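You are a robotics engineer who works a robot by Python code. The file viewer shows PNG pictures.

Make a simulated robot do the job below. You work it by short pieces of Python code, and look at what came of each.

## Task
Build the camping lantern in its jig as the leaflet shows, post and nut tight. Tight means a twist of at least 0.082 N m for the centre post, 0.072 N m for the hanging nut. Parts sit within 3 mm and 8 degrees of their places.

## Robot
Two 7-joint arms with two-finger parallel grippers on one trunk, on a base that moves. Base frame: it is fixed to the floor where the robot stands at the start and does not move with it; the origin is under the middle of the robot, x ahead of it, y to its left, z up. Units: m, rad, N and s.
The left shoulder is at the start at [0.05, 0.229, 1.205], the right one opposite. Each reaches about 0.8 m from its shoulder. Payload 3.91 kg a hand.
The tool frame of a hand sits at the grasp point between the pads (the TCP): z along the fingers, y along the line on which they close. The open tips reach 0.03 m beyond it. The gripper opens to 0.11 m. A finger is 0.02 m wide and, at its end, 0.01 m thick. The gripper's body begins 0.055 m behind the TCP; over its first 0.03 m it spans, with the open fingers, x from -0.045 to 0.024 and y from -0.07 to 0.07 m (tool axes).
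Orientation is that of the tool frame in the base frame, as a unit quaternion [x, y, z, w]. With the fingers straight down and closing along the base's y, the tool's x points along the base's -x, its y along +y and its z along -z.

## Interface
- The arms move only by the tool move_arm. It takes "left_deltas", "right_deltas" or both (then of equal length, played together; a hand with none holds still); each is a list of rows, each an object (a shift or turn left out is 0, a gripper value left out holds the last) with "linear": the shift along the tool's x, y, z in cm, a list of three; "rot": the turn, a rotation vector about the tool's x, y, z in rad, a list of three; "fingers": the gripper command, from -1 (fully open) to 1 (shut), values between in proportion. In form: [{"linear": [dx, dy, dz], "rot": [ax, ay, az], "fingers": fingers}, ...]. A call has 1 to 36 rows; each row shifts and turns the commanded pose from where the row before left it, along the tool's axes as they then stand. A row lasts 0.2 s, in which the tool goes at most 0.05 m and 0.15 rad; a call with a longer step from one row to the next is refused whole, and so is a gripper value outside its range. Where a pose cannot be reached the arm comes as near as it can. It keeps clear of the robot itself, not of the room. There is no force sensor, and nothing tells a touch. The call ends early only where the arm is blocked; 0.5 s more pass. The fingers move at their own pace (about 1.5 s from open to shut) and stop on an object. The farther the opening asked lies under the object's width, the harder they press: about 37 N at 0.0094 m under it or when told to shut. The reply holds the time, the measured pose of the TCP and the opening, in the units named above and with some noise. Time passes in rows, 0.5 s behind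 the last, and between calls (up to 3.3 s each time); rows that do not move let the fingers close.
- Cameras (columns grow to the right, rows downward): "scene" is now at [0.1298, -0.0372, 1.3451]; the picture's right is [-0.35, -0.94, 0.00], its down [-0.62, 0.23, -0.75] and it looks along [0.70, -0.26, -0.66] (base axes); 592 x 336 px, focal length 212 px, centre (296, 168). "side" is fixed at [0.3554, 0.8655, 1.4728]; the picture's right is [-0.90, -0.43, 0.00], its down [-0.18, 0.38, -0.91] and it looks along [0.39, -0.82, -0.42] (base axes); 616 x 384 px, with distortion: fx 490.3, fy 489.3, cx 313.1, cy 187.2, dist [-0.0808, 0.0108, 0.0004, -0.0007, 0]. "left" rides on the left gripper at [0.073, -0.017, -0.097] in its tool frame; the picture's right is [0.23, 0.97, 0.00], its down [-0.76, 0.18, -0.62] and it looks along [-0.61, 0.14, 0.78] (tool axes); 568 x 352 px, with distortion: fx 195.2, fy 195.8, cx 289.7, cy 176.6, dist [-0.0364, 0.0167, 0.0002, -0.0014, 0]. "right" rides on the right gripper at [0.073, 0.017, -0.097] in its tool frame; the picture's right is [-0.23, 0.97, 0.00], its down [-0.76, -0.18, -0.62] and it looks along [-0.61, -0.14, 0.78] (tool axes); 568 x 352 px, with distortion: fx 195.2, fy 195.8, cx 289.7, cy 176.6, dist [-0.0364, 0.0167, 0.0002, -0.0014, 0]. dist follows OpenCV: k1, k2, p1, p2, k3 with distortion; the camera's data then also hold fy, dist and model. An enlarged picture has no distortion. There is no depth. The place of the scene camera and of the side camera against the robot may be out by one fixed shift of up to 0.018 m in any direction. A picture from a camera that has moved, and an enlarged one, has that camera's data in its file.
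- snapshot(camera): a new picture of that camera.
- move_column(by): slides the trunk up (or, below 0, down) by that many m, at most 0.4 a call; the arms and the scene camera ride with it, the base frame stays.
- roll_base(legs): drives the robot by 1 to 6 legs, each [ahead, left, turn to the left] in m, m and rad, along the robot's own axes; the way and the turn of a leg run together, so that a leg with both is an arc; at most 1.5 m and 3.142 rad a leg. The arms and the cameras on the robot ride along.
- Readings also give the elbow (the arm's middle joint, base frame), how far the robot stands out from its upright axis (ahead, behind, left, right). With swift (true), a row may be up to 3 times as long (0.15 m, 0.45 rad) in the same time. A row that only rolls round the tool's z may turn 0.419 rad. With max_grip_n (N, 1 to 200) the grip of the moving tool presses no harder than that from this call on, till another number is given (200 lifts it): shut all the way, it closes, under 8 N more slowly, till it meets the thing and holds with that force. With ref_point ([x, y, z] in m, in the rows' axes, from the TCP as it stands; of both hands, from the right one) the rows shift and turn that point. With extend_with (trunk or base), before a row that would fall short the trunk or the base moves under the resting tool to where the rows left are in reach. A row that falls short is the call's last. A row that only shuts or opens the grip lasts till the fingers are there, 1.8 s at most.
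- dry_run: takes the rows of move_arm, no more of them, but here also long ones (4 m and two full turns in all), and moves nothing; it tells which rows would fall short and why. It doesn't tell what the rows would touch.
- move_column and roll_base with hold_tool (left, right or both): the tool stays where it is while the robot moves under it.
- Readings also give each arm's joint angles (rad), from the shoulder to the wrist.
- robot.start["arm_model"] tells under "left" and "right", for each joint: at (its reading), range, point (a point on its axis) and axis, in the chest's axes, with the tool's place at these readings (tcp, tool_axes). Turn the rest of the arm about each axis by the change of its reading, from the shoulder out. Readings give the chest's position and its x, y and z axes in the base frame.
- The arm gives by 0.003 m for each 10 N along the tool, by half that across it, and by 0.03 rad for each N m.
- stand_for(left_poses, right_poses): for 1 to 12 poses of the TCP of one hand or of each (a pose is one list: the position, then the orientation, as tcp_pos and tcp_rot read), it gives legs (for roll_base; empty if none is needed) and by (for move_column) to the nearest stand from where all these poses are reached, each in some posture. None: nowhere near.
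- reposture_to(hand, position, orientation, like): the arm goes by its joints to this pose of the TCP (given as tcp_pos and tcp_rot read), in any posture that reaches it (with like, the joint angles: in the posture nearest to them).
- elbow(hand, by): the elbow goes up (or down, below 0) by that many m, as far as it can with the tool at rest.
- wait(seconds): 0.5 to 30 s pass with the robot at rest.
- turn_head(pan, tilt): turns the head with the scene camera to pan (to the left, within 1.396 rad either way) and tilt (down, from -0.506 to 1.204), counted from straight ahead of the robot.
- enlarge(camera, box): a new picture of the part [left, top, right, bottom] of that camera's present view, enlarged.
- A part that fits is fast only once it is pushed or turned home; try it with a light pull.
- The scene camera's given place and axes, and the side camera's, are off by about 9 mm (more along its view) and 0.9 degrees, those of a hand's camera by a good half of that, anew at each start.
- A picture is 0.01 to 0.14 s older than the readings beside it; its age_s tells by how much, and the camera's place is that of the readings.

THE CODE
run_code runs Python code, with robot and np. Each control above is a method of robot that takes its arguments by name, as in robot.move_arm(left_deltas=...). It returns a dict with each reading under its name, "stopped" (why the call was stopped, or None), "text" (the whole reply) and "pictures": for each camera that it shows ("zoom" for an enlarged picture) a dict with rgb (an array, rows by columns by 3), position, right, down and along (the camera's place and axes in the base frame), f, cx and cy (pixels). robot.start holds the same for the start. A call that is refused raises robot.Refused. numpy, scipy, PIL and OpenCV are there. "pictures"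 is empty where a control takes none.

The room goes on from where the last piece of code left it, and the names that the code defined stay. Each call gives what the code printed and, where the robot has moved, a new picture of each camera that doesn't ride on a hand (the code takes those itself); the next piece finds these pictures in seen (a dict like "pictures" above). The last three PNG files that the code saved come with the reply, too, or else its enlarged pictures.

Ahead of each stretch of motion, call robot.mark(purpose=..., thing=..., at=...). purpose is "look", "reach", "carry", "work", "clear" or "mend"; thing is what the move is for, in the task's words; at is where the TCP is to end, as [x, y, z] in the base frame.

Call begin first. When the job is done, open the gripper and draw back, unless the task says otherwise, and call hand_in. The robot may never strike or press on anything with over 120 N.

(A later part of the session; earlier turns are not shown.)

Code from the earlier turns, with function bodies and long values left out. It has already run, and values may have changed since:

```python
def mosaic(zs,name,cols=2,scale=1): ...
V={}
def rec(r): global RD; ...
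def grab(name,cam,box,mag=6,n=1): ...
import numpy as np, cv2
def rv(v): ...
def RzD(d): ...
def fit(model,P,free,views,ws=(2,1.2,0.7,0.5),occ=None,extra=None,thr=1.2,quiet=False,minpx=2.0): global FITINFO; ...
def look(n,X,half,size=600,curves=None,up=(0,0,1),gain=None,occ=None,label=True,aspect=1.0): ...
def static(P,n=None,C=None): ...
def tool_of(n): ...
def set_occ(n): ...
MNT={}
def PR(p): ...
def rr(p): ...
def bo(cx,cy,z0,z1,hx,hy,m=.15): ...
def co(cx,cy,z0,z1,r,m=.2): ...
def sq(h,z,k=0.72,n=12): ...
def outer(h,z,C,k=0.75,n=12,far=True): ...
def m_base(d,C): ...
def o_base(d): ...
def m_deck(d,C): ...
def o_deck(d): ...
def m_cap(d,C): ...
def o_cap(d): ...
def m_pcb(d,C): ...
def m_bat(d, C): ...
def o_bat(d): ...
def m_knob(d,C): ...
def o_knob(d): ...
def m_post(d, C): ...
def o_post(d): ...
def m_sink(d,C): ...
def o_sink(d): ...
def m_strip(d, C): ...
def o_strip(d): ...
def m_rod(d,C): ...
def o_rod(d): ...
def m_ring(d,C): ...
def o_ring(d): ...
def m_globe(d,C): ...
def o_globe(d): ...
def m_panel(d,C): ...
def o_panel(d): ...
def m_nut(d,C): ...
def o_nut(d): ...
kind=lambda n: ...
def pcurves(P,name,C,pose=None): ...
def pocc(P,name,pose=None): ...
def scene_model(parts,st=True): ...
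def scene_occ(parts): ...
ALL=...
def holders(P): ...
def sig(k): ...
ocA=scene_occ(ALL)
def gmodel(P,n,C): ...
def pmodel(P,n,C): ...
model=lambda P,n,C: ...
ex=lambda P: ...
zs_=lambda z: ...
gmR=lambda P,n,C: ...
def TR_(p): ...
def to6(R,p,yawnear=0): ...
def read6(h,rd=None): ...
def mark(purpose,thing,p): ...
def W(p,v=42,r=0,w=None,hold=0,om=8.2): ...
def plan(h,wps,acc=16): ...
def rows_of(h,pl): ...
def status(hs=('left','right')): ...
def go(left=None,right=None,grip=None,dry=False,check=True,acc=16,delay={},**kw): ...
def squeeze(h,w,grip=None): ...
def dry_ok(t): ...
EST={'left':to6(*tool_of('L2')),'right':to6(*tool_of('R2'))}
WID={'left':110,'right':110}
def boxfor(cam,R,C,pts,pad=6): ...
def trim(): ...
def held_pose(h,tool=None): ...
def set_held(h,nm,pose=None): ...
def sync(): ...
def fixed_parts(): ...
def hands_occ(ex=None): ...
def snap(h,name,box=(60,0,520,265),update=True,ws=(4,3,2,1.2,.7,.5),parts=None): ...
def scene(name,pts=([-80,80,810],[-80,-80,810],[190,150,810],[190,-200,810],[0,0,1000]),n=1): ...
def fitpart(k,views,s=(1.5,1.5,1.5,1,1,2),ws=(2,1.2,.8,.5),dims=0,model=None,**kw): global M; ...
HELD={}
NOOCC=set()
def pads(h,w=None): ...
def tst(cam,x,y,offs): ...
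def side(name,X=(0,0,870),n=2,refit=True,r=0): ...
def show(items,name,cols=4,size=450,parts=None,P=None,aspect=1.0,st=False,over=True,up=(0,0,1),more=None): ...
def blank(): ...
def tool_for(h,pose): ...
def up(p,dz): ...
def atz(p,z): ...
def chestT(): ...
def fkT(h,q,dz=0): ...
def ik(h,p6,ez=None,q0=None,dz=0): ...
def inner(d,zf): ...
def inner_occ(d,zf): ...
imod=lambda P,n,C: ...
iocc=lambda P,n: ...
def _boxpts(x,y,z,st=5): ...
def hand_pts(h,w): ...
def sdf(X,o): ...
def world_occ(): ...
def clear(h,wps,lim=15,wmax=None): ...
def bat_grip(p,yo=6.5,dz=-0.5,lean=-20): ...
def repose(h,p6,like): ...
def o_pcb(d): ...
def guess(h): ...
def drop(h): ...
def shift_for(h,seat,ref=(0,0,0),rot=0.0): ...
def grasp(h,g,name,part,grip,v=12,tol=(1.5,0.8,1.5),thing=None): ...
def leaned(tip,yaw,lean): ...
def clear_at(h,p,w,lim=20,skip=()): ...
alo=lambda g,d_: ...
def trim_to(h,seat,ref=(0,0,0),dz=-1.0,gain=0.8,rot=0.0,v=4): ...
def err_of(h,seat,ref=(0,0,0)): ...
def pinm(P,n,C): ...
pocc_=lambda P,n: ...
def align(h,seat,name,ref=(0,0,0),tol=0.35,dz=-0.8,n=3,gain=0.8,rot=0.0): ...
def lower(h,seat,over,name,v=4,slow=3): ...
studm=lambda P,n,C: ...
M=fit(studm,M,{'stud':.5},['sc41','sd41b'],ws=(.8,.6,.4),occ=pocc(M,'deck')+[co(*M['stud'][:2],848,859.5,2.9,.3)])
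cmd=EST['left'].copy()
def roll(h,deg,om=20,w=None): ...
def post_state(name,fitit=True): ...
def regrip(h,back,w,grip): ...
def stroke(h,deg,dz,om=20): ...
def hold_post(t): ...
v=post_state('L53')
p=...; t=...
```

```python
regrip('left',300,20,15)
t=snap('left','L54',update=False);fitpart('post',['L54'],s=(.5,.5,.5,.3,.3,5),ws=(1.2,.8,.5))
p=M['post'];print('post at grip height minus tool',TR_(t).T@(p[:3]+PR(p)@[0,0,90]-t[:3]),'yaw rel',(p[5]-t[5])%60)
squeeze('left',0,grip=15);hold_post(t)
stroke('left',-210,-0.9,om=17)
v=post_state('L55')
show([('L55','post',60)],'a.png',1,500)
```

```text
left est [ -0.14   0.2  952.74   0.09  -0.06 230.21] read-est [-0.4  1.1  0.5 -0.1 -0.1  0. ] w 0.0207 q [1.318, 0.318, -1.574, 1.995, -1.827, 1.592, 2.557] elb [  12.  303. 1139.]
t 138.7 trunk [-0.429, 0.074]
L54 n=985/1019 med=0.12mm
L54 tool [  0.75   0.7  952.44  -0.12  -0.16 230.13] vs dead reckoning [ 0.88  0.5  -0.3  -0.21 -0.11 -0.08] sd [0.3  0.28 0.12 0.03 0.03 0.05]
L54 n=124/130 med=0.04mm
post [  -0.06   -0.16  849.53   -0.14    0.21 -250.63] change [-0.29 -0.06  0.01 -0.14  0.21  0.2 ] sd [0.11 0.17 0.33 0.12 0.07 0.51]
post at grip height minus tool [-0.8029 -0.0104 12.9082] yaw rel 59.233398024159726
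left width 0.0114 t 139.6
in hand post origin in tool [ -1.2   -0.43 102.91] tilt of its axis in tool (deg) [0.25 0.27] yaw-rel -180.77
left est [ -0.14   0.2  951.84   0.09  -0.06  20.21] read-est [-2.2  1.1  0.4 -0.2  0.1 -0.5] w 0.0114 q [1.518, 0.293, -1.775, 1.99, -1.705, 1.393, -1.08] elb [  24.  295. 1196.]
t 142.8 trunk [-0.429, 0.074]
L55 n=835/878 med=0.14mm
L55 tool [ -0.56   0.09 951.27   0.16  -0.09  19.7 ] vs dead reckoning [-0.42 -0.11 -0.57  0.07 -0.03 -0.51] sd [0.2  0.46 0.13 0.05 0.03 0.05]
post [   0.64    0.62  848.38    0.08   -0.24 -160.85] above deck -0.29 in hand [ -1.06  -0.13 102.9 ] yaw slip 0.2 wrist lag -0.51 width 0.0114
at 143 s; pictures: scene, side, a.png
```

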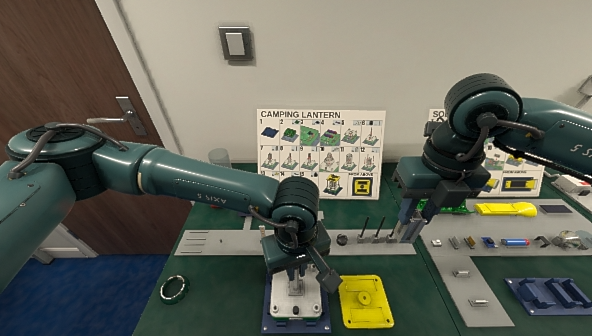

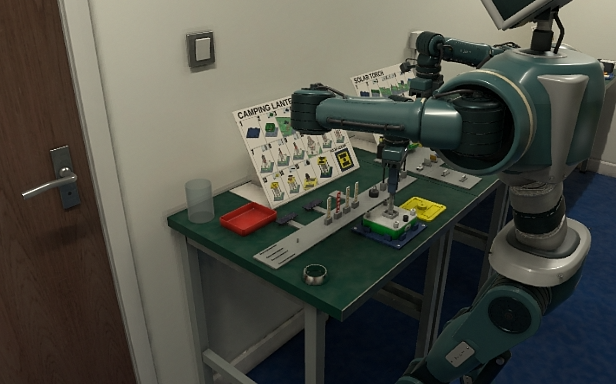

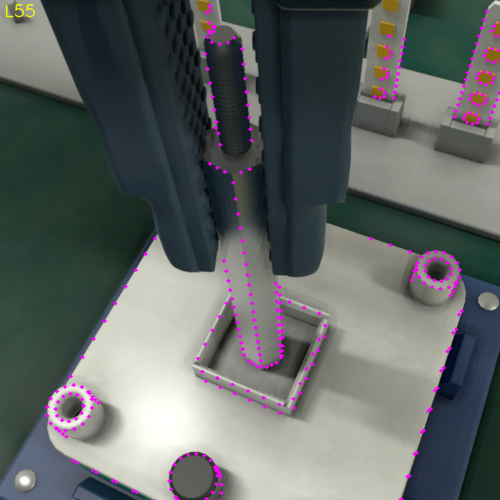

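```python
lib7=r'''
def asm_pose(p,a):
    q=np.array(p,float);q[:2]=(RzD(a[2])@np.r_[q[:2]-M['deck'][:2],0])[:2]+M['deck'][:2]+a[:2];q[5]+=a[2];return q
def snap(h,name,box=None,update=True,ws=(3,2,1.2,.7,.5),parts=None,also=()):
    """hand picture; finds the hand's pose and the assembly's shift in the jig together"""
    v=grab(name,h,box or ((50,0,520,265) if h=='left' else (60,0,530,265)));Rm,tm=MNT[h];g=guess(h);Rt=TR_(g);v['R']=Rt@Rm;v['C']=g[:3]+Rt@tm;v['piv']=EST[h][:3]-[0,0,30];v['est']=EST[h].copy();set_occ(name);sync();trim()
    ps=fixed_parts() if parts is None else parts;oc=scene_occ([k for k in ALL if k not in NOOCC])(M)+hands_occ(h)
    fx=lambda C:static(M)+[c for k in ps if k not in ASM for c in pcurves(M,k,C)];cache={}
    def model(P,n,C):
        if n not in cache: cache[n]=fx(C)
        return cache[n]+[c for k in ps if k in ASM for c in pcurves(M,k,C,asm_pose(M[k],P['asm']))]
    Q=fit(model,{'asm':np.zeros(3)},{'cam_'+name:[5,5,5,1.5,1.5,1.5],'asm':[.5,.5,.3]},[name]+list(also),ws=ws,occ=oc);set_occ(name);a=Q['asm']
    new={k:asm_pose(M[k],a) for k in ASM if k not in [HELD[q][0] for q in HELD]};M.update(new)
    e=to6(*tool_of(name),EST[h][5]);print(name,'tool',e.round(2),'vs dead reckoning',(e-EST[h]).round(2),'sd',FITINFO['sd']['cam_'+name][3:].round(2),'| deck',M['deck'][[0,1,5]].round(2),'+-',FITINFO['sd']['asm'].round(2));v['tool']=e
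    if np.abs((e-g)*[1,1,1,4,4,4]).max()>2: print('  NOTE differs from the readings by',(e-g).round(2))
    if update: EST[h]=e;sync()
    return e
def fkyaw(h):
    p,R,_=fkT(h,RD[h+'_joint angles']);return to6(R,p,EST[h][5])[5]-EST[h][5]
'''
open('vlib7.py','w').write(lib7);exec(lib7)
ASM=['base','deck','knob'];SKIP={'pcb','bat1','bat2','base'}
v=post_state('L55b');print('fk lag',fkyaw('left'))
for i in range(3):
    roll('left',-30,om=10);v=post_state('L56'+'abc'[i]);print('fk lag %.2f'%fkyaw('left'))
    if abs(v[5]-M['post'][5])>2 or RD['left_width']>0.0119: break
show([('L56'+'abc'[i],'post',45)],'a.png',1,500)
```

```text
L55b n=788/817 med=0.12mm
L55b tool [ -0.1    0.21 951.47   0.12   0.08  19.69] vs dead reckoning [ 0.04  0.01 -0.37  0.03  0.13 -0.52] sd [0.06 0.04 0.05] | deck [ 0.3   0.3  -0.16] +- [0.05 0.05 0.05]
post [   0.81    0.67  848.57    0.04   -0.07 -160.86] above deck -0.10 in hand [ -1.06  -0.13 102.9 ] yaw slip 0.2 wrist lag -0.52 width 0.0114
fk lag -0.6012939834507129
left est [ -0.14   0.2  951.84   0.09  -0.06  -9.79] read-est [-2.3  1.3  0.3 -0.1  0.1 -0.4] w 0.0114 q [1.536, 0.29, -1.791, 1.99, -1.696, 1.375, -1.597] elb [  25.  294. 1202.]
t 144.0 trunk [-0.429, 0.074]
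L56a n=832/870 med=0.12mm
L56a tool [ -0.09   0.59 951.48   0.14   0.05  -9.99] vs dead reckoning [ 0.04  0.39 -0.36  0.05  0.11 -0.2 ] sd [0.05 0.04 0.04] | deck [ 0.41  0.32 -0.22] +- [0.04 0.05 0.04]
post [   0.97    0.55  848.52    0.01   -0.08 -190.7 ] above deck -0.15 in hand [ -1.19  -0.1  102.96] yaw slip 0.0 wrist lag -0.20 width 0.0114
fk lag -0.34
left est [ -0.14   0.2  951.84   0.09  -0.06 -39.79] read-est [-2.1  1.1  0.2 -0.1  0.1 -0.5] w 0.0114 q [1.552, 0.286, -1.806, 1.99, -1.688, 1.36, -2.121] elb [  24.  295. 1208.]
t 145.1 trunk [-0.429, 0.074]
L56b n=894/916 med=0.13mm
L56b tool [  0.12   0.29 951.45   0.17   0.02 -40.18] vs dead reckoning [ 0.26  0.1  -0.39  0.08  0.08 -0.39] sd [0.05 0.05 0.05] | deck [ 0.34 -0.25 -0.22] +- [0.05 0.05 0.05]
post [   1.27   -0.48  848.66   -0.16   -0.24 -221.03] above deck -0.01 in hand [ -1.61  -0.07 102.78] yaw slip -0.1 wrist lag -0.39 width 0.0114
fk lag -0.52
left est [ -0.14   0.2  951.84   0.09  -0.06 -69.79] read-est [-1.9  1.3  0.1 -0.1  0.1 -0.6] w 0.0114 q [1.566, 0.283, -1.82, 1.99, -1.679, 1.346, -2.644] elb [  23.  292. 1210.]
t 146.2 trunk [-0.429, 0.074]
L56c n=913/941 med=0.12mm
L56c tool [  0.34   0.46 951.35   0.18  -0.04 -70.08] vs dead reckoning [ 0.48  0.26 -0.49  0.09  0.02 -0.29] sd [0.05 0.05 0.05] | deck [ 0.35 -0.37 -0.21] +- [0.05 0.05 0.04]
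post [   0.89   -0.66  848.76   -0.29   -0.15 -250.86] above deck 0.09 in hand [ -1.51  -0.04 102.58] yaw slip -0.0 wrist lag -0.29 width 0.0114
fk lag -0.55
at 146 s; pictures: scene, side, a.png
```

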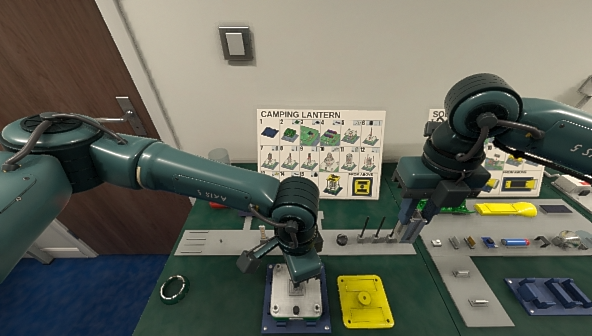

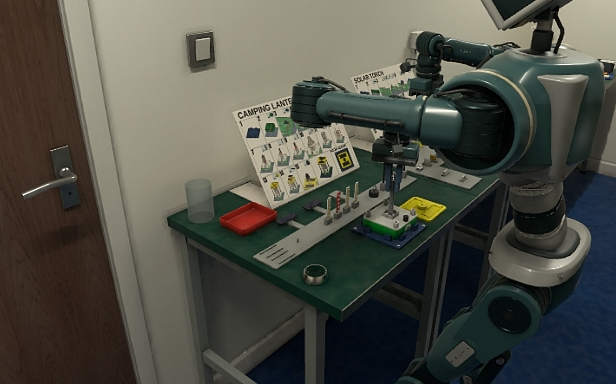

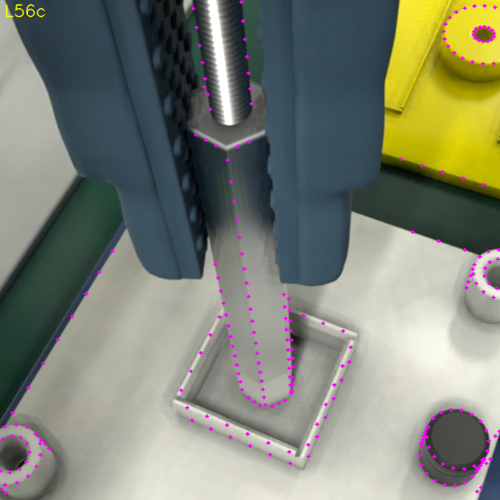

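```python
HELD.pop('left');M['post']=v.copy();M['post'][3:5]=0
regrip('left',180,20,15)
t=snap('left','L57',update=False);side('sd57',(0,0,890));fitpart('post',['L57','sd57'],s=(.5,.5,.5,.3,.3,5),ws=(1.2,.8,.5));print('fk lag %.2f'%fkyaw('left'))
p=M['post'];print('post at grip height minus tool',TR_(t).T@(p[:3]+PR(p)@[0,0,90]-t[:3]),'yaw rel',(p[5]-t[5])%60)
squeeze('left',0,grip=15);hold_post(t)
for i in range(3):
    roll('left',-25,om=9);v=post_state('L58'+'abc'[i]);print('fk lag %.2f'%fkyaw('left'))
    if abs(v[5]-M['post'][5])>2 or RD['left_width']>0.0121: break
show([('L58'+'abc'[i],'post',45),('sd57',(0,0,865),25)],'a.png',2,500)
```

```text
left est [ -0.14   0.2  951.84   0.09  -0.06 110.21] read-est [-1.8  0.7  0.6  0.   0.  -0.4] w 0.0207 q [1.449, 0.304, -1.698, 1.991, -1.744, 1.471, 0.485] elb [  20.  299. 1176.]
t 149.1 trunk [-0.429, 0.074]
L57 n=791/834 med=0.10mm
L57 tool [  0.48  -0.13 951.92   0.12   0.05 109.96] vs dead reckoning [ 0.62 -0.33  0.08  0.03  0.11 -0.25] sd [0.04 0.05 0.05] | deck [ 0.33 -0.26 -0.17] +- [0.04 0.05 0.04]
sd57 n=837/860 med=0.11mm
sd57 [-0.07 -0.15  0.09 -0.29  0.25 -0.  ]
L57 n=127/130 med=0.03mm  sd57 n=108/112 med=0.08mm
post [   0.56    0.05  848.53    0.07    0.   -250.53] change [-0.34  0.71 -0.23  0.07  0.    0.33] sd [0.08 0.12 0.14 0.08 0.06 0.39]
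fk lag -0.31
post at grip height minus tool [-0.0091 -0.1018 13.3947] yaw rel 59.506672126656554
left width 0.0113 t 150.1
in hand post origin in tool [  0.09  -0.15 103.39] tilt of its axis in tool (deg) [-0.06  0.03] yaw-rel -180.49
left est [ -0.14   0.2  951.84   0.09  -0.06  85.21] read-est [-1.7  0.8  0.5 -0.1  0.1 -0.6] w 0.0113 q [1.487, 0.3, -1.726, 1.993, -1.719, 1.44, 0.049] elb [  20.  297. 1184.]
t 151.3 trunk [-0.429, 0.074]
L58a n=861/884 med=0.10mm
L58a tool [  0.69   0.02 951.77   0.05   0.07  84.72] vs dead reckoning [ 0.83 -0.18 -0.07 -0.04  0.12 -0.49] sd [0.05 0.05 0.05] | deck [ 0.34 -0.17 -0.14] +- [0.05 0.05 0.04]
post [  0.56   0.13 848.38   0.07   0.03 -95.88] above deck -0.29 in hand [ -0.02   0.01 103.39] yaw slip -0.1 wrist lag -0.49 width 0.0113
fk lag -0.63
left est [ -0.14   0.2  951.84   0.09  -0.06  60.21] read-est [-1.6  0.7  0.4 -0.  -0.  -0.2] w 0.0113 q [1.503, 0.298, -1.742, 1.993, -1.71, 1.424, -0.379] elb [  22.  299. 1186.]
t 152.4 trunk [-0.429, 0.074]
L58b n=840/852 med=0.12mm
L58b tool [  0.55   0.07 951.68   0.02   0.01  60.05] vs dead reckoning [ 0.69 -0.13 -0.15 -0.07  0.07 -0.16] sd [0.05 0.05 0.05] | deck [ 0.21 -0.15 -0.17] +- [0.05 0.05 0.04]
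post [   0.55    0.12  848.35    0.02   -0.05 -120.55] above deck -0.32 in hand [ -0.03  -0.01 103.33] yaw slip -0.1 wrist lag -0.16 width 0.0113
fk lag -0.26
left est [ -0.14   0.2  951.84   0.09  -0.06  35.21] read-est [ 0.2 -0.2  0.3 -0.1  0.1 -0.1] w 0.0113 q [1.517, 0.295, -1.756, 1.991, -1.702, 1.41, -0.813] elb [  26.  298. 1195.]
t 153.5 trunk [-0.429, 0.074]
L58c n=838/869 med=0.12mm
L58c tool [  0.51  -0.11 951.5    0.08  -0.04  35.1 ] vs dead reckoning [ 0.65 -0.31 -0.34 -0.01  0.02 -0.11] sd [0.06 0.04 0.06] | deck [ 0.15 -0.33 -0.15] +- [0.05 0.05 0.04]
post [   0.57    0.02  848.16    0.03   -0.07 -145.53] above deck -0.51 in hand [  0.01  -0.   103.33] yaw slip -0.1 wrist lag -0.11 width 0.0113
fk lag -0.16
at 153 s; pictures: scene, side, a.png
```

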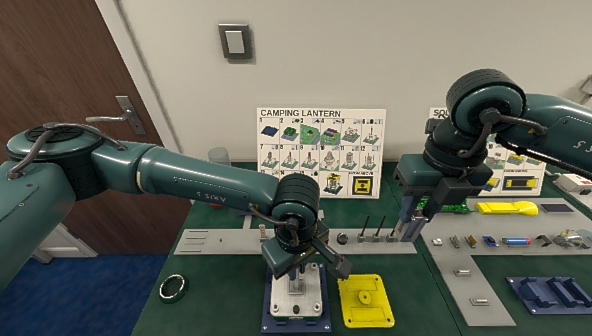

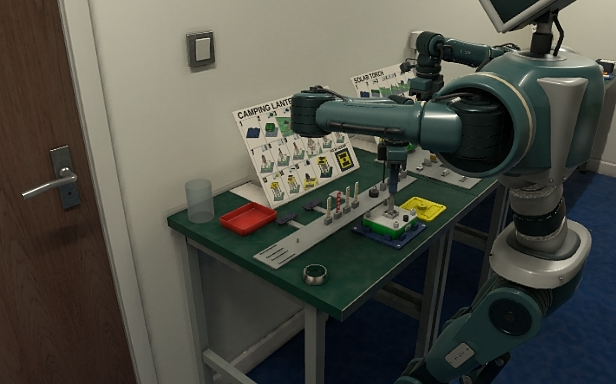

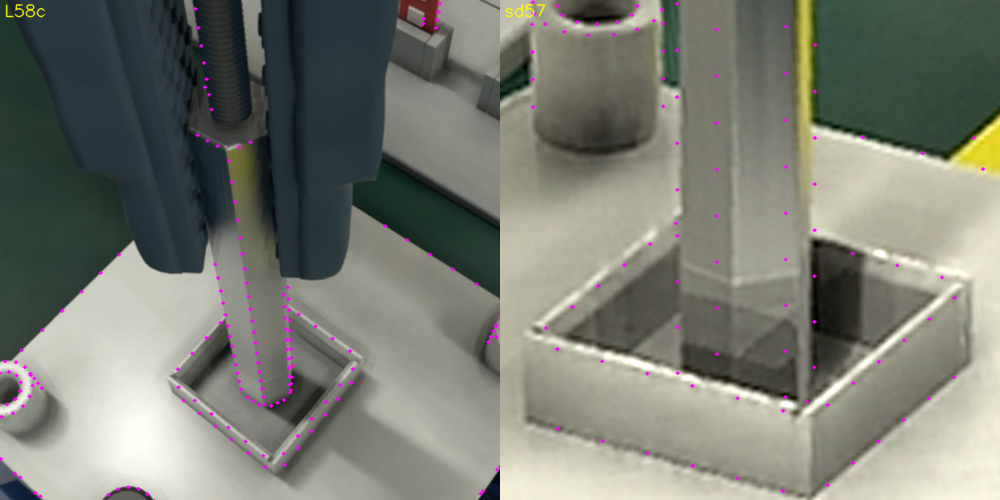

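```python
for i in range(4):
    roll('left',-26,om=9);v=post_state('L59'+'abcd'[i]);print('fk lag %.2f'%fkyaw('left'))
    if abs(v[5]-M['post'][5])>2 or RD['left_width']>0.0118: break
show([('L59'+'abcd'[i],'post',45)],'a.png',2,500)
```

```text
left est [ -0.14   0.2  951.84   0.09  -0.06   9.21] read-est [ 0.2 -0.   0.2 -0.1  0.1 -0.7] w 0.0113 q [1.522, 0.291, -1.784, 1.986, -1.709, 1.382, -1.272] elb [  21.  294. 1200.]
t 154.6 trunk [-0.429, 0.074]
L59a n=840/880 med=0.13mm
L59a tool [  0.69  -0.07 951.48   0.08  -0.01   8.66] vs dead reckoning [ 0.82 -0.26 -0.36 -0.01  0.05 -0.56] sd [0.05 0.04 0.04] | deck [ 0.31 -0.19 -0.32] +- [0.05 0.05 0.04]
post [   0.68    0.08  848.12    0.04    0.01 -172.23] above deck -0.55 in hand [  0.01   0.01 103.37] yaw slip -0.4 wrist lag -0.56 width 0.0113
fk lag -0.56
left est [ -0.14   0.2  951.84   0.09  -0.06 -16.79] read-est [-0.2 -0.2  0.1 -0.1 -0.1 -0.4] w 0.0113 q [1.536, 0.288, -1.799, 1.988, -1.7, 1.367, -1.723] elb [  24.  295. 1205.]
t 155.8 trunk [-0.434, 0.069]
L59b n=817/854 med=0.12mm
L59b tool [  0.25  -0.11 951.44   0.05  -0.02 -17.26] vs dead reckoning [ 0.38 -0.3  -0.4  -0.04  0.04 -0.47] sd [0.05 0.04 0.04] | deck [-0.08 -0.24 -0.61] +- [0.05 0.05 0.04]
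post [   0.65   -0.09  848.06   -0.03   -0.16 -198.25] above deck -0.61 in hand [ -0.38   0.04 103.38] yaw slip -0.5 wrist lag -0.47 width 0.0113
fk lag -0.62
left est [ -0.14   0.2  951.84   0.09  -0.06 -42.79] read-est [-0.3  0.   0.1 -0.3  0.1 -0.2] w 0.0113 q [1.55, 0.286, -1.812, 1.988, -1.691, 1.351, -2.168] elb [  25.  296. 1206.]
t 156.9 trunk [-0.434, 0.069]
L59c n=937/953 med=0.12mm
L59c tool [  0.21  -0.04 951.45   0.04   0.02 -42.88] vs dead reckoning [ 0.35 -0.23 -0.39 -0.05  0.07 -0.09] sd [0.04 0.05 0.05] | deck [-0.2  -0.05 -0.77] +- [0.05 0.05 0.04]
post [   0.45   -0.14  848.04   -0.06   -0.06 -223.46] above deck -0.63 in hand [ -0.32   0.05 103.41] yaw slip -0.1 wrist lag -0.09 width 0.0113
fk lag -0.14
left est [ -0.14   0.2  951.84   0.09  -0.06 -68.79] read-est [-0.3 -0.2  0.1 -0.1  0.1 -0.2] w 0.0113 q [1.564, 0.281, -1.824, 1.986, -1.682, 1.34, -2.621] elb [  24.  292. 1211.]
t 158.0 trunk [-0.434, 0.069]
L59d n=923/941 med=0.11mm
L59d tool [  0.09  -0.19 951.37   0.11   0.03 -68.94] vs dead reckoning [ 0.22 -0.39 -0.47  0.02  0.08 -0.15] sd [0.05 0.05 0.05] | deck [-0.25 -0.15 -0.82] +- [0.05 0.05 0.04]
post [   0.05    0.05  848.01    0.07    0.04 -248.31] above deck -0.66 in hand [  0.03   0.03 103.36] yaw slip 1.1 wrist lag -0.15 width 0.0113
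fk lag -0.17
at 158 s; pictures: scene, side, a.png
```

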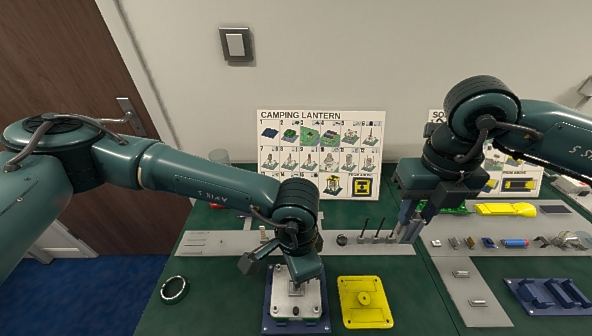

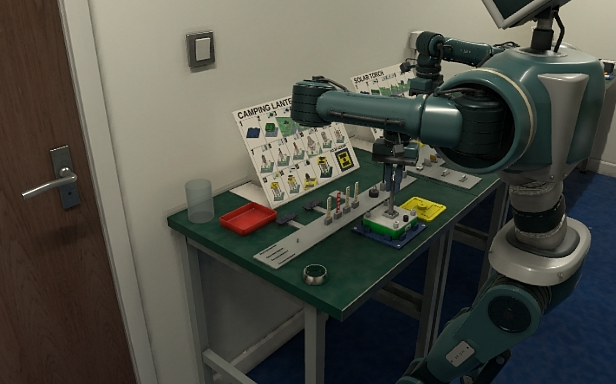

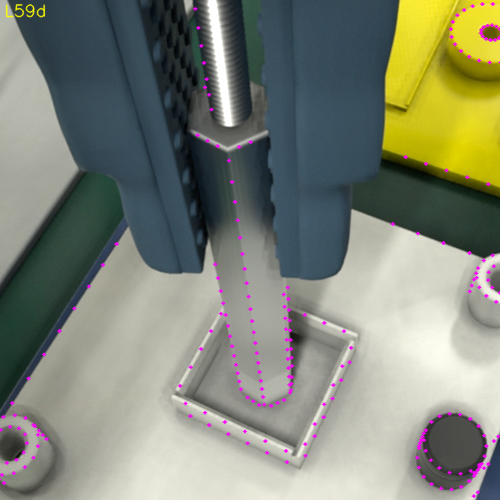

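```python
roll('left',-12,om=5);v=post_state('L60');print('fk lag %.2f'%fkyaw('left'))
show([('L60','post',45)],'a.png',2,500)
```

```text
left est [ -0.14   0.2  951.84   0.09  -0.06 -80.79] read-est [-0.4  0.2  0.2 -0.1  0.2 -0.2] w 0.0113 q [1.569, 0.283, -1.829, 1.99, -1.679, 1.332, -2.829] elb [  24.  292. 1216.]
t 158.9 trunk [-0.434, 0.069]
L60 n=892/917 med=0.11mm
L60 tool [ -0.09   0.12 951.38  -0.01  -0.01 -80.79] vs dead reckoning [ 0.04 -0.08 -0.45 -0.1   0.05 -0.01] sd [0.05 0.04 0.05] | deck [-0.34 -0.13 -0.86] +- [0.04 0.05 0.04]
post [  -0.06    0.07  848.01   -0.04    0.03 -259.23] above deck -0.66 in hand [ -0.02   0.01 103.38] yaw slip 2.1 wrist lag -0.01 width 0.0113
fk lag -0.15
at 159 s; pictures: scene, side, a.png
```

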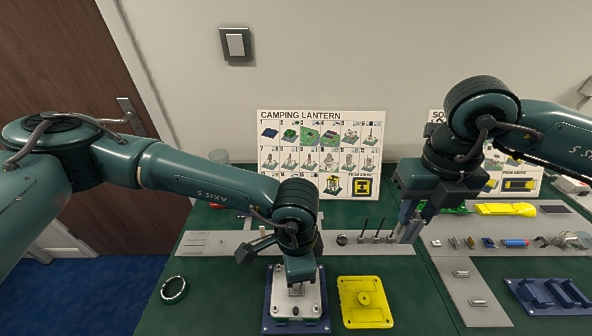

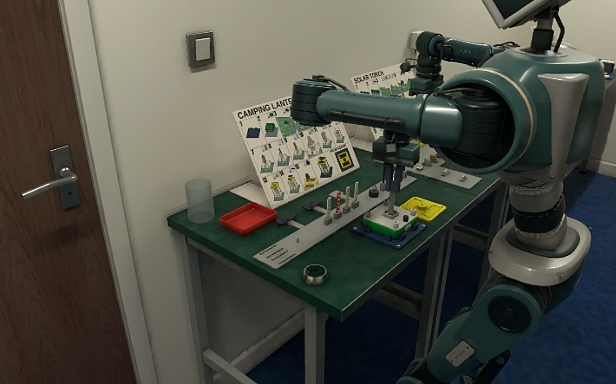

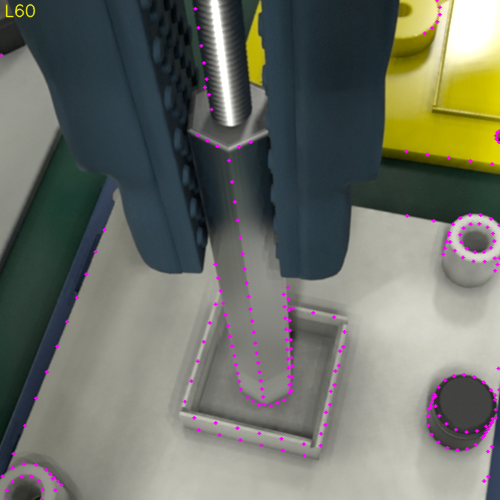

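```python
HELD.pop('left');M['post']=v.copy();M['post'][3:5]=0
regrip('left',122,20,15)
t=snap('left','L61',update=False);fitpart('post',['L61'],s=(.5,.5,.3,.3,.3,5),ws=(1.2,.8,.5));print('fk lag %.2f'%fkyaw('left'))
p=M['post'];print('post at grip height minus tool',TR_(t).T@(p[:3]+PR(p)@[0,0,90]-t[:3]),'yaw rel',(p[5]-t[5])%60)
squeeze('left',0,grip=15);hold_post(t);y0_=M['post'][5]
for i in range(3):
    roll('left',-15,om=6);v=post_state('L62'+'abc'[i]);print('fk lag %.2f'%fkyaw('left'),'turned',v[5]-y0_)
    if abs(v[5]-M['post'][5])>5 or RD['left_width']>0.0121: break
show([('L62'+'abc'[i],'post',45)],'a.png',2,500)
```

```text
left est [ -0.14   0.2  951.84   0.09  -0.06  41.21] read-est [ 0.   0.1  0.2 -0.  -0.  -0. ] w 0.0205 q [1.496, 0.293, -1.761, 1.986, -1.723, 1.408, -0.709] elb [  21.  293. 1191.]
t 161.2 trunk [-0.434, 0.069]
L61 n=887/927 med=0.10mm
L61 tool [  0.34   0.11 951.4    0.21  -0.02  41.1 ] vs dead reckoning [ 0.48 -0.09 -0.44  0.12  0.04 -0.11] sd [0.03 0.03 0.04] | deck [-0.24 -0.09 -0.79] +- [0.04 0.05 0.04]
L61 n=129/130 med=0.04mm
post [   0.06    0.2   848.07    0.06   -0.08 -258.71] change [ 0.12  0.13  0.06  0.06 -0.08  0.52] sd [0.12 0.14 0.25 0.1  0.08 0.47]
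fk lag -0.25
post at grip height minus tool [ 0.3492  0.2331 13.3302] yaw rel 0.1863155142756341
left width 0.0117 t 162.2
in hand post origin in tool [  0.42  -0.01 103.33] tilt of its axis in tool (deg) [-0.05  0.16] yaw-rel -179.81
left est [ -0.14   0.2  951.84   0.09  -0.06  26.21] read-est [-0.5  0.4 -0.4  0.1 -0.  -0.1] w 0.0117 q [1.506, 0.293, -1.772, 1.988, -1.719, 1.398, -0.969] elb [  25.  298. 1196.]
t 163.2 trunk [-0.434, 0.069]
L62a n=781/817 med=0.11mm
L62a tool [  0.05  -0.02 951.34   0.16  -0.08  26.26] vs dead reckoning [ 0.18 -0.22 -0.5   0.07 -0.02  0.05] sd [0.07 0.04 0.06] | deck [-0.32 -0.28 -1.04] +- [0.05 0.05 0.04]
post [   0.12    0.11  847.94    0.04   -0.08 -151.42] above deck -0.73 in hand [  0.13  -0.11 103.4 ] yaw slip 2.1 wrist lag 0.05 width 0.0117
fk lag -0.26 turned -12.713693699656176
left est [ -0.14   0.2  951.84   0.09  -0.06  11.21] read-est [-0.4  0.3 -0.4 -0.1 -0.1 -0.1] w 0.0118 q [1.515, 0.291, -1.78, 1.988, -1.714, 1.388, -1.229] elb [  27.  294. 1198.]
t 164.1 trunk [-0.434, 0.069]
L62b n=812/844 med=0.12mm
L62b tool [  0.24  -0.11 951.38   0.11  -0.08  11.26] vs dead reckoning [ 0.37 -0.3  -0.46  0.02 -0.02  0.04] sd [0.06 0.05 0.05] | deck [-0.26 -0.3  -1.01] +- [0.05 0.05 0.04]
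post [   0.17   -0.01  847.98    0.03   -0.05 -165.3 ] above deck -0.69 in hand [  0.22  -0.06 103.4 ] yaw slip 3.3 wrist lag 0.04 width 0.0118
fk lag -0.25 turned -26.587403365845205
left est [ -0.14   0.2  951.84   0.09  -0.06  -3.79] read-est [-0.2  0.2 -0.4 -0.1  0.1 -0.2] w 0.0126 q [1.525, 0.29, -1.789, 1.986, -1.707, 1.377, -1.491] elb [  23.  294. 1201.]
t 165.5 trunk [-0.434, 0.069]
L62c n=813/856 med=0.12mm
L62c tool [  0.38  -0.16 951.42   0.08   0.    -3.95] vs dead reckoning [ 0.51 -0.35 -0.42 -0.01  0.06 -0.17] sd [0.05 0.05 0.04] | deck [-0.19 -0.25 -1.05] +- [0.05 0.05 0.04]
post [   0.18   -0.02  847.97    0.02   -0.   -170.87] above deck -0.70 in hand [  0.19  -0.02 103.44] yaw slip 12.9 wrist lag -0.17 width 0.0126
fk lag -0.16 turned -32.15972532564331
at 166 s; pictures: scene, side, a.png
```

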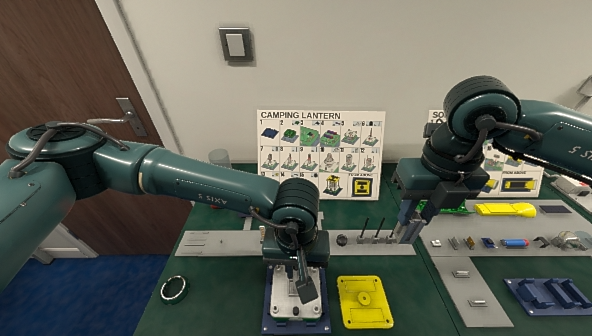

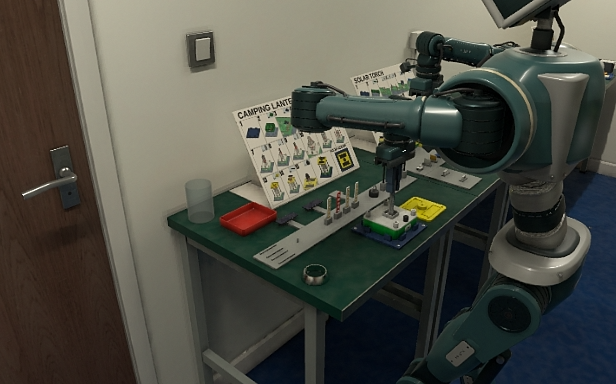

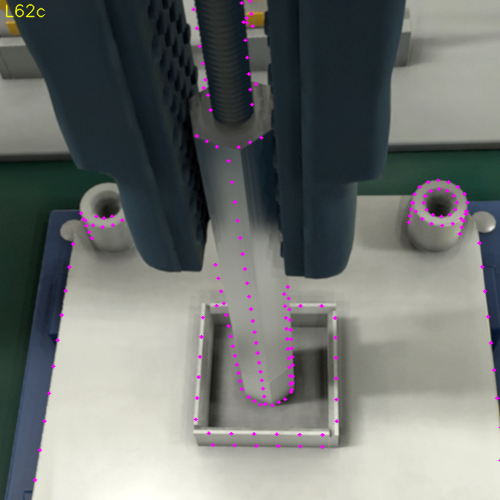

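```python
lib7+=r'''
def segdist(p,q,a,b):
    t=np.linspace(0,1,40)[:,None];P=p+(q-p)*t;d=b-a;u=np.clip((P-a)@d/(d@d),0,1)[:,None];return np.linalg.norm(P-(a+u*d),axis=1).min()
def vis_margin(h,q,X):
    p,R,pts=fkT(h,q);C=V['sd2']['C'];X=np.array(X,float);e=X+(C-X)*0.7
    return round(min(segdist(X,e,pts[1],pts[3])-68,segdist(X,e,pts[3],pts[5])-55,segdist(X,e,pts[5],p-R@[0,0,90])-60))
def corner_grip(pt,yaw,lean):
    """tool pose whose lower fingertip corner is at pt"""
    g=leaned([0,0,0],yaw,lean);g[:3]=np.array(pt,float)-TR_(g)@[10*np.sign(lean),0,30];return g
'''
open('vlib7.py','w').write(lib7);exec(lib7)
HELD.pop('left');M['post']=np.array([0.18,-0.02,848.2,0,0,9.1]);ASM.append('post')
rg=M['ring'];q0=[1,1,-1.3,1.6,-1.5,1.1,-1.1]
for yaw,lean in((90,-45),(110,-45),(75,-45)):
    g=corner_grip([rg[0],rg[1],805.6],yaw,lean);gp_=corner_grip([0,0,849.6],yaw,lean)
    print(yaw,lean,g.round(0),clear_at('left',g,80,25),'place',clear_at('left',gp_,66,25))
    for nm,p_ in(('pick',g),('wait',up(g,70)),('top',up(gp_,140)),('place',gp_)):
        for ez in(1130,1230):
            q,el,er=ik('left',p_,ez,q0=q0);print('   ',nm,q,el,er,[vis_margin('left',q,[0,0,z]) for z in(850,925,990)])
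mosaic([look('L41',rg[:3]+[0,0,9],42,600),look('L3',rg[:3]+[0,0,9],42,600),look('sd2',rg[:3]+[0,0,9],42,600)],'a.png',3)
```

```text
90 -45 [ 14. 310. 834. -45.   0.  90.] {'ring': 6.7, 'table': 1.0} place {'base': 11.4, 'deck': 1.2, 'bat1': 9.8, 'bat2': 9.7, 'knob': -3.1, 'post': 21.4}
    pick [ 0.4   1.29 -1.    1.65 -0.97  0.94 -1.75] [-228.  519. 1130.] 0.0 [-42, -60, -41]
    pick [ 1.63  1.19 -2.57  1.65 -0.31  0.7  -2.19] [-151.  509. 1211.] 0.0 [41, 5, -29]
    wait [-0.03  1.3  -0.35  1.81 -1.11  1.13 -1.54] [-261.  523. 1130.] 0.0 [-64, -48, -26]
    wait [ 1.89  1.38 -2.57  1.81 -0.63  0.82 -1.85] [-205.  528. 1227.] 0.0 [25, -8, -38]
    top [ 1.14  0.83 -1.36  2.26 -1.71  0.89 -0.23] [ -72.  440. 1130.] 0.0 [35, -4, -39]
    top [ 1.64  0.8  -1.91  2.26 -1.58  0.54 -0.19] [ -49.  435. 1230.] 0.0 [87, 45, 7]
    place [ 1.22  0.74 -1.91  2.03 -1.87  0.43 -0.3 ] [ -53.  420. 1130.] 0.0 [2, -19, -35]
    place [ 1.63  0.51 -2.42  2.03 -2.86  0.07  0.96] [  -1.  365. 1220.] 0.0 [2, -20, 15]
110 -45 [  9. 309. 834. -42. -15. 110.] {'ring': 6.7, 'table': 1.0} place {'base': 14.0, 'deck': 1.2, 'bat1': 9.2, 'bat2': 9.0, 'knob': -1.1, 'post': 21.4, 'inner': 17.6}
    pick [-0.16  1.31 -0.49  1.81 -1.08  0.66 -1.47] [-274.  524. 1130.] 0.0 [-61, -40, -20]
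    pick [ 1.63  1.34 -2.57  1.81 -0.24  0.41 -2.08] [-194.  525. 1208.] 0.0 [19, -13, -45]
    wait [ 1.92  1.58 -2.57  1.98 -0.87  0.59 -1.47] [-264.  536. 1207.] 0.0 [-22, -48, -60]
    wait [-0.62  1.66 -0.09  1.98 -0.69  0.52 -1.61] [-246.  535. 1230.] 0.0 [5, -24, -50]
    top [ 1.15  0.82 -1.43  2.42 -2.2   0.93  0.43] [ -71.  439. 1130.] 0.0 [36, -3, -38]
    top [ 1.64  0.78 -1.94  2.42 -2.3   0.65  0.74] [ -44.  430. 1230.] 0.0 [88, 46, -4]
    place [ 1.23  0.72 -2.01  2.17 -2.78  0.54  0.81] [ -50.  416. 1130.] 0.0 [-12, -42, -34]
    place [ 1.31  0.69 -2.11  2.17 -2.86  0.52  0.95] [ -38.  408. 1147.] 0.1 [-16, -41, -24]
75 -45 [ 18. 310. 834. -43.  12.  75.] {'ring': 6.7, 'table': 1.0} place {'base': 12.6, 'deck': 1.2, 'bat1': 9.4, 'bat2': 9.3, 'knob': -3.3, 'post': 21.3, 'inner': 19.4}
    pick [ 0.72  1.22 -1.32  1.53 -0.96  1.13 -1.92] [-191.  510. 1130.] 0.0 [-22, -51, -53]
    pick [ 1.62  1.06 -2.57  1.53 -0.34  0.88 -2.3 ] [-117.  491. 1211.] 0.0 [55, 17, -19]
    wait [ 0.41  1.27 -0.76  1.69 -1.08  1.31 -1.72] [-223.  518. 1130.] 0.0 [-39, -59, -43]
    wait [ 1.8   1.25 -2.48  1.69 -0.6   1.   -2.02] [-166.  516. 1230.] 0.0 [45, 9, -24]
    top [ 1.16  0.77 -1.34  2.11 -1.42  1.   -0.64] [ -59.  427. 1130.] 0.0 [41, 0, -37]
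    top [ 1.64  0.75 -1.89  2.11 -1.13  0.66 -0.78] [ -39.  424. 1230.] 0.0 [91, 49, 10]
    place [ 1.23  0.69 -1.86  1.9  -1.35  0.58 -0.95] [ -43.  408. 1130.] 0.0 [18, -4, -31]
    place [ 1.66  0.45 -2.43  1.9  -0.3   0.23 -1.73] [   7.  349. 1230.] 0.0 [16, -5, 24]
at 166 s; pictures: a.png
```

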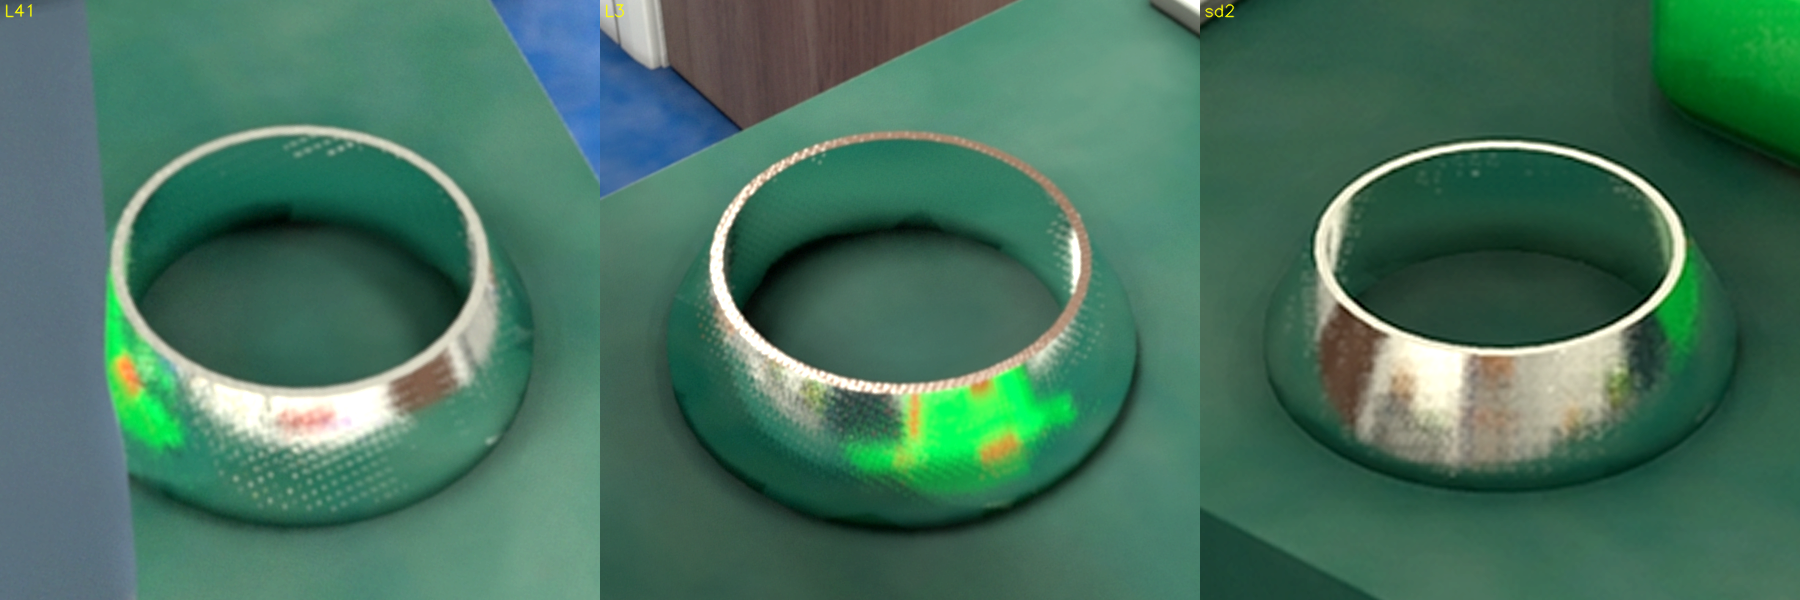

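```python
for yaw,lean in((45,-45),(35,-45),(50,-48)):
    g=corner_grip([rg[0],rg[1],805.6],yaw,lean);gp_=corner_grip([0,0,849.6],yaw,lean)
    print(yaw,lean,g.round(0),clear_at('left',g,80,25),'place',clear_at('left',gp_,74,25))
    for nm,p_ in(('pick',g),('wait',up(g,50)),('top',up(gp_,140)),('place',gp_)):
        for ez in(1130,1200):
            q,el,er=ik('left',p_,ez,q0=q0);print('   ',nm,q,el,er,[vis_margin('left',q,[0,0,z]) for z in(850,925,990)])
blank()
```

```text
45 -45 [ 24. 306. 834. -32.  32.  45.] {'ring': 6.7, 'table': 1.0} place {'base': 19.0, 'deck': 1.2, 'bat1': 8.4, 'bat2': 8.4, 'knob': 12.2, 'post': 21.3, 'strip2': 23.8, 'strip3': 21.1, 'inner': 12.8}
    pick [ 1.05  1.02 -1.64  1.34 -1.02  1.43 -2.23] [-122.  479. 1130.] 0.0 [12, -23, -56]
    pick [ 1.55  0.86 -2.48  1.34 -0.53  1.19 -2.48] [ -66.  452. 1200.] 0.0 [68, 27, -10]
    wait [ 0.95  1.09 -1.35  1.47 -1.11  1.57 -2.09] [-145.  492. 1130.] 0.0 [3, -31, -59]
    wait [ 1.52  1.03 -2.18  1.47 -0.77  1.33 -2.27] [-106.  484. 1200.] 0.0 [54, 15, -21]
    top [ 1.22  0.57 -1.35  1.81 -1.13  1.35 -1.21] [ -22.  377. 1130.] 0.0 [59, 15, -24]
    top [ 1.51  0.58 -1.71  1.81 -0.89  1.14 -1.35] [  -9.  379. 1200.] 0.0 [91, 47, 7]
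    place [ 1.26  0.5  -1.83  1.6  -1.01  1.01 -1.57] [ -11.  356. 1130.] 0.0 [43, 16, -20]
    place [ 1.54  0.37 -2.23  1.6  -0.57  0.8  -1.83] [  16.  322. 1200.] 0.0 [44, 15, 16]
35 -45 [ 26. 304. 834. -26.  37.  35.] {'ring': 6.7, 'table': 1.0} place {'base': 15.7, 'deck': 1.2, 'bat1': 8.9, 'bat2': 8.8, 'knob': 19.1, 'post': 21.3, 'strip3': 16.0, 'inner': 12.7}
    pick [ 1.11  0.95 -1.7   1.3  -1.06  1.5  -2.33] [-103.  466. 1130.] 0.0 [22, -15, -49]
    pick [ 1.55  0.78 -2.5   1.3  -0.57  1.25 -2.57] [ -49.  434. 1200.] 0.0 [74, 33, -6]
    wait [ 1.02  1.03 -1.43  1.43 -1.15  1.65 -2.2 ] [-125.  481. 1130.] 0.0 [11, -25, -57]
    wait [ 1.53  0.96 -2.19  1.43 -0.82  1.41 -2.36] [ -87.  470. 1200.] 0.0 [61, 21, -16]
    top [ 1.23  0.49 -1.35  1.71 -1.09  1.48 -1.35] [ -10.  354. 1130.] 0.0 [64, 20, -19]
    top [ 1.51  0.5  -1.71  1.71 -0.85  1.27 -1.49] [   2.  357. 1200.] 0.0 [96, 51, 11]
    place [ 1.27  0.42 -1.83  1.51 -0.98  1.15 -1.71] [  -1.  333. 1130.] 0.0 [47, 17, -17]
    place [ 1.54  0.29 -2.24  1.51 -0.55  0.94 -1.95] [  23.  298. 1200.] 0.0 [46, 16, 20]
50 -48 [ 24. 308. 833. -37.  31.  50.] {'ring': 6.7, 'table': 1.0} place {'base': 17.0, 'deck': 1.2, 'bat1': 8.6, 'bat2': 8.6, 'knob': 9.8, 'strip2': 14.4, 'inner': 13.9}
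    pick [ 1.05  1.03 -1.67  1.31 -0.93  1.41 -2.23] [-125.  481. 1130.] 0.0 [12, -24, -57]
    pick [ 1.55  0.84 -2.55  1.31 -0.39  1.19 -2.53] [ -64.  450. 1200.] 0.0 [69, 28, -10]
    wait [ 0.93  1.11 -1.36  1.44 -1.04  1.54 -2.09] [-150.  494. 1130.] 0.0 [0, -33, -57]
    wait [ 1.52  1.04 -2.22  1.44 -0.68  1.32 -2.28] [-108.  485. 1200.] 0.0 [52, 14, -22]
    top [ 1.21  0.62 -1.36  1.84 -1.1   1.27 -1.18] [ -31.  390. 1130.] 0.0 [55, 12, -27]
    top [ 1.51  0.63 -1.73  1.84 -0.85  1.06 -1.34] [ -16.  391. 1200.] 0.0 [88, 44, 5]
    place [ 1.26  0.54 -1.85  1.62 -0.94  0.94 -1.58] [ -17.  367. 1130.] 0.0 [41, 17, -22]
    place [ 1.55  0.4  -2.27  1.62 -0.46  0.74 -1.88] [  13.  331. 1200.] 0.0 [42, 20, 16]
at 166 s; pictures: a.png
```

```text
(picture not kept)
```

```python
gr=corner_grip([rg[0],rg[1],805.4],42,-45)
e=EST['left'].copy();mark('clear','centre post',atz(e,1025))
wl=[W(e,w=24),W(atz(e,1030),v=25,r=18),W([30,200,1000,gr[3]*.6,gr[4]*.6,25],r=60,w=80),W(up(gr,45),v=35)]
c_=clear('left',wl,lim=20);go(left=wl)
scene('sc63',pts=([-80,80,810],[-80,-80,810],[190,150,810],[190,-200,810],[0,0,1000]));side('sd63',(0,0,900))
fitpart('deck',['sc63','sd63'],s=(.5,.5,.3,0,0,.5),ws=(1,.7,.5));fitpart('post',['sc63','sd63'],s=(.5,.5,.5,.3,.3,3),ws=(1,.7,.5))
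show([('sc63','post',85),('sd63','post',85)],'a.png',2,550)
```

```text
left 16 rows; clearances (mm,row): {'post': (5.3, 1)}
left est [ 24.74 305.39 878.68 -30.11  33.44  42.  ] read-est [ 0.5  0.1 -1.7  0.3  0.3 -0.5] w 0.08 q [1.19, 1.063, -1.707, 1.44, -1.002, 1.494, -2.196] elb [-121.  487. 1155.]
t 169.3 trunk [-0.434, 0.069]
sc63 n=1119/1133 med=0.13mm
sc63 {'cam_sc63': array([ 0.8283,  0.7248,  0.4364,  0.3054, -0.5791, -3.7568])}
sd63 n=846/910 med=0.12mm
sd63 [ 0.03  0.06 -0.13 -0.16  0.1  -0.  ]
sc63 n=218/219 med=0.13mm  sd63 n=219/219 med=0.11mm
deck [ -0.18  -0.2  839.63   0.     0.    -1.06] change [ 0.01  0.05 -0.04  0.    0.   -0.01] sd [0.04 0.04 0.06 0.04]
sc63 n=126/130 med=0.07mm  sd63 n=107/119 med=0.11mm
post [  0.08   0.01 848.39   0.02   0.     9.38] change [-0.1   0.03  0.19  0.02  0.    0.28] sd [0.11 0.09 0.17 0.06 0.07 0.62]
at 169 s; pictures: scene, side, a.png
```

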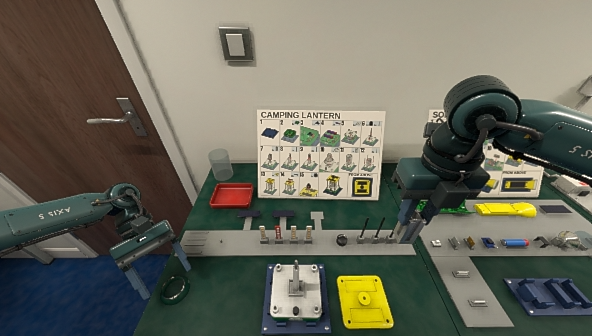

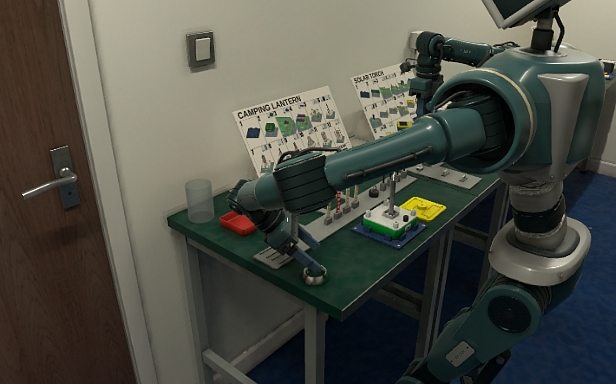

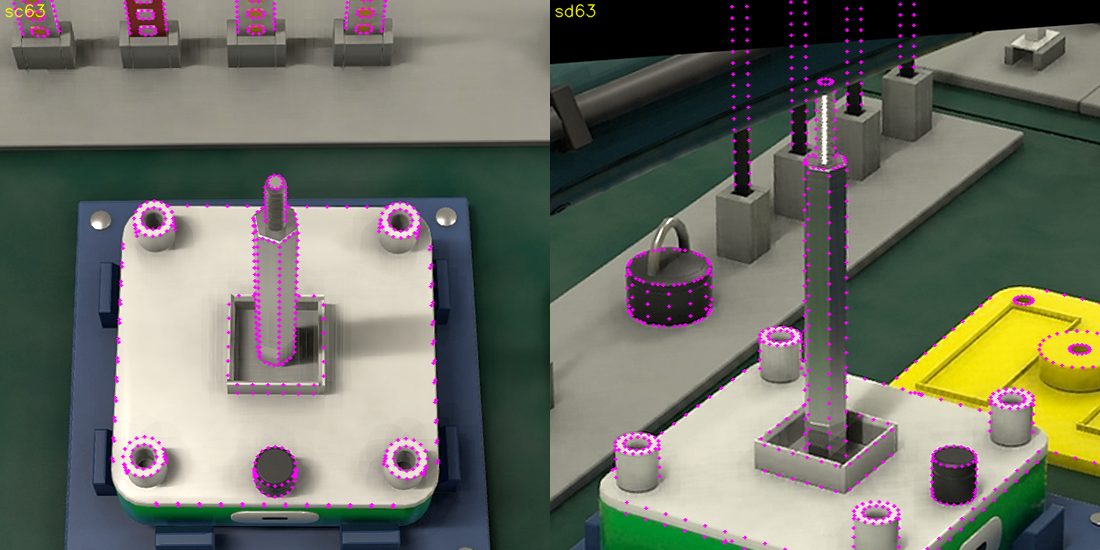

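```python
def sink_seat(): d=M['deck'];return np.array([(d[0]+M['post'][0])/2,(d[1]+M['post'][1])/2,848.55,0,0,d[5]])
seat=sink_seat();tg=tool_for('right',seat);print(tg)
mark('carry','heat sink',tg)
wr=[W(up(tg,143),r=5),W(up(tg,134),v=8)];clear('right',wr);go(right=wr)
snap('right','R64');err_of('right',seat)
t=trim_to('right',seat,dz=0,gain=.9,rot=0.8)
go(right=[W(up(t,-2),v=4,r=1),W(atz(t,tg[2]+107),v=9)])
snap('right','R65');side('sd65',(0,0,930),r=40);fitpart('sink',['R65','sd65'],s=(.4,.3,.4,.3,.3,.5),ws=(1,.7,.5));set_held('right','sink');seat=sink_seat();err_of('right',seat)
show([('R65','sink',50),('sd65',(0,0,955),50)],'a.png',2,550)
```

```text
[   0.4209   -0.2456  935.7281    0.0573    0.1306 -180.9588]
right 9 rows; clearances (mm,row): {'held-post': (12.7, 9)}
right est [   0.42   -0.25 1069.73    0.06    0.13 -180.96] read-est [ 0.1 -0.8 -0.3  0.2 -0.1 -0.2] w 0.028 q [1.566, 0.265, -1.401, 1.984, -1.508, 1.723, 1.737] elb [  24. -296. 1214.]
t 171.5 trunk [-0.426, 0.077]
R64 n=762/794 med=0.14mm
R64 tool [  -0.05    0.02 1070.52    0.34   -0.1  -181.07] vs dead reckoning [-0.47  0.27  0.79  0.28 -0.23 -0.11] sd [0.19 0.1  0.06] | deck [-0.3  -0.25 -1.02] +- [0.07 0.06 0.05]
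part - seat [ -0.12   0.69 134.79   0.28  -0.23  -0.11]
right est [   0.34   -0.26 1042.73    0.11    0.08 -180.98] read-est [-1.8 -0.4  0.4 -0.4  0.5 -0. ] w 0.028 q [1.52, 0.269, -1.452, 1.988, -1.564, 1.691, 1.73] elb [  20. -299. 1196.]
t 172.7 trunk [-0.426, 0.077]
R65 n=727/759 med=0.13mm
R65 tool [  -0.43   -0.44 1042.59   -0.13    0.42 -181.04] vs dead reckoning [-0.77 -0.18 -0.14 -0.24  0.33 -0.06] sd [0.2  0.09 0.06] | deck [-0.31 -0.25 -1.03] +- [0.07 0.06 0.05]
sd65 n=623/728 med=0.11mm
sd65 [ 0.1  -0.04  0.12 -0.08 -0.03  0.09]
R65 n=108/112 med=0.08mm  sd65 n=23/51 med=0.26mm
sink [ -1.47  -0.56 955.43  -0.2    0.42  -1.2 ] change [-0.13  0.02  0.02 -0.01  0.13 -0.06] sd [0.14 0.07 0.19 0.08 0.14 0.21]
in hand sink origin in tool [-0.41 -0.07 87.16] tilt of its axis in tool (deg) [ 0.   -0.07] yaw-rel 179.84
part - seat [ -1.29  -0.42 106.88  -0.2    0.42  -0.18]
at 173 s; pictures: scene, side, a.png
```

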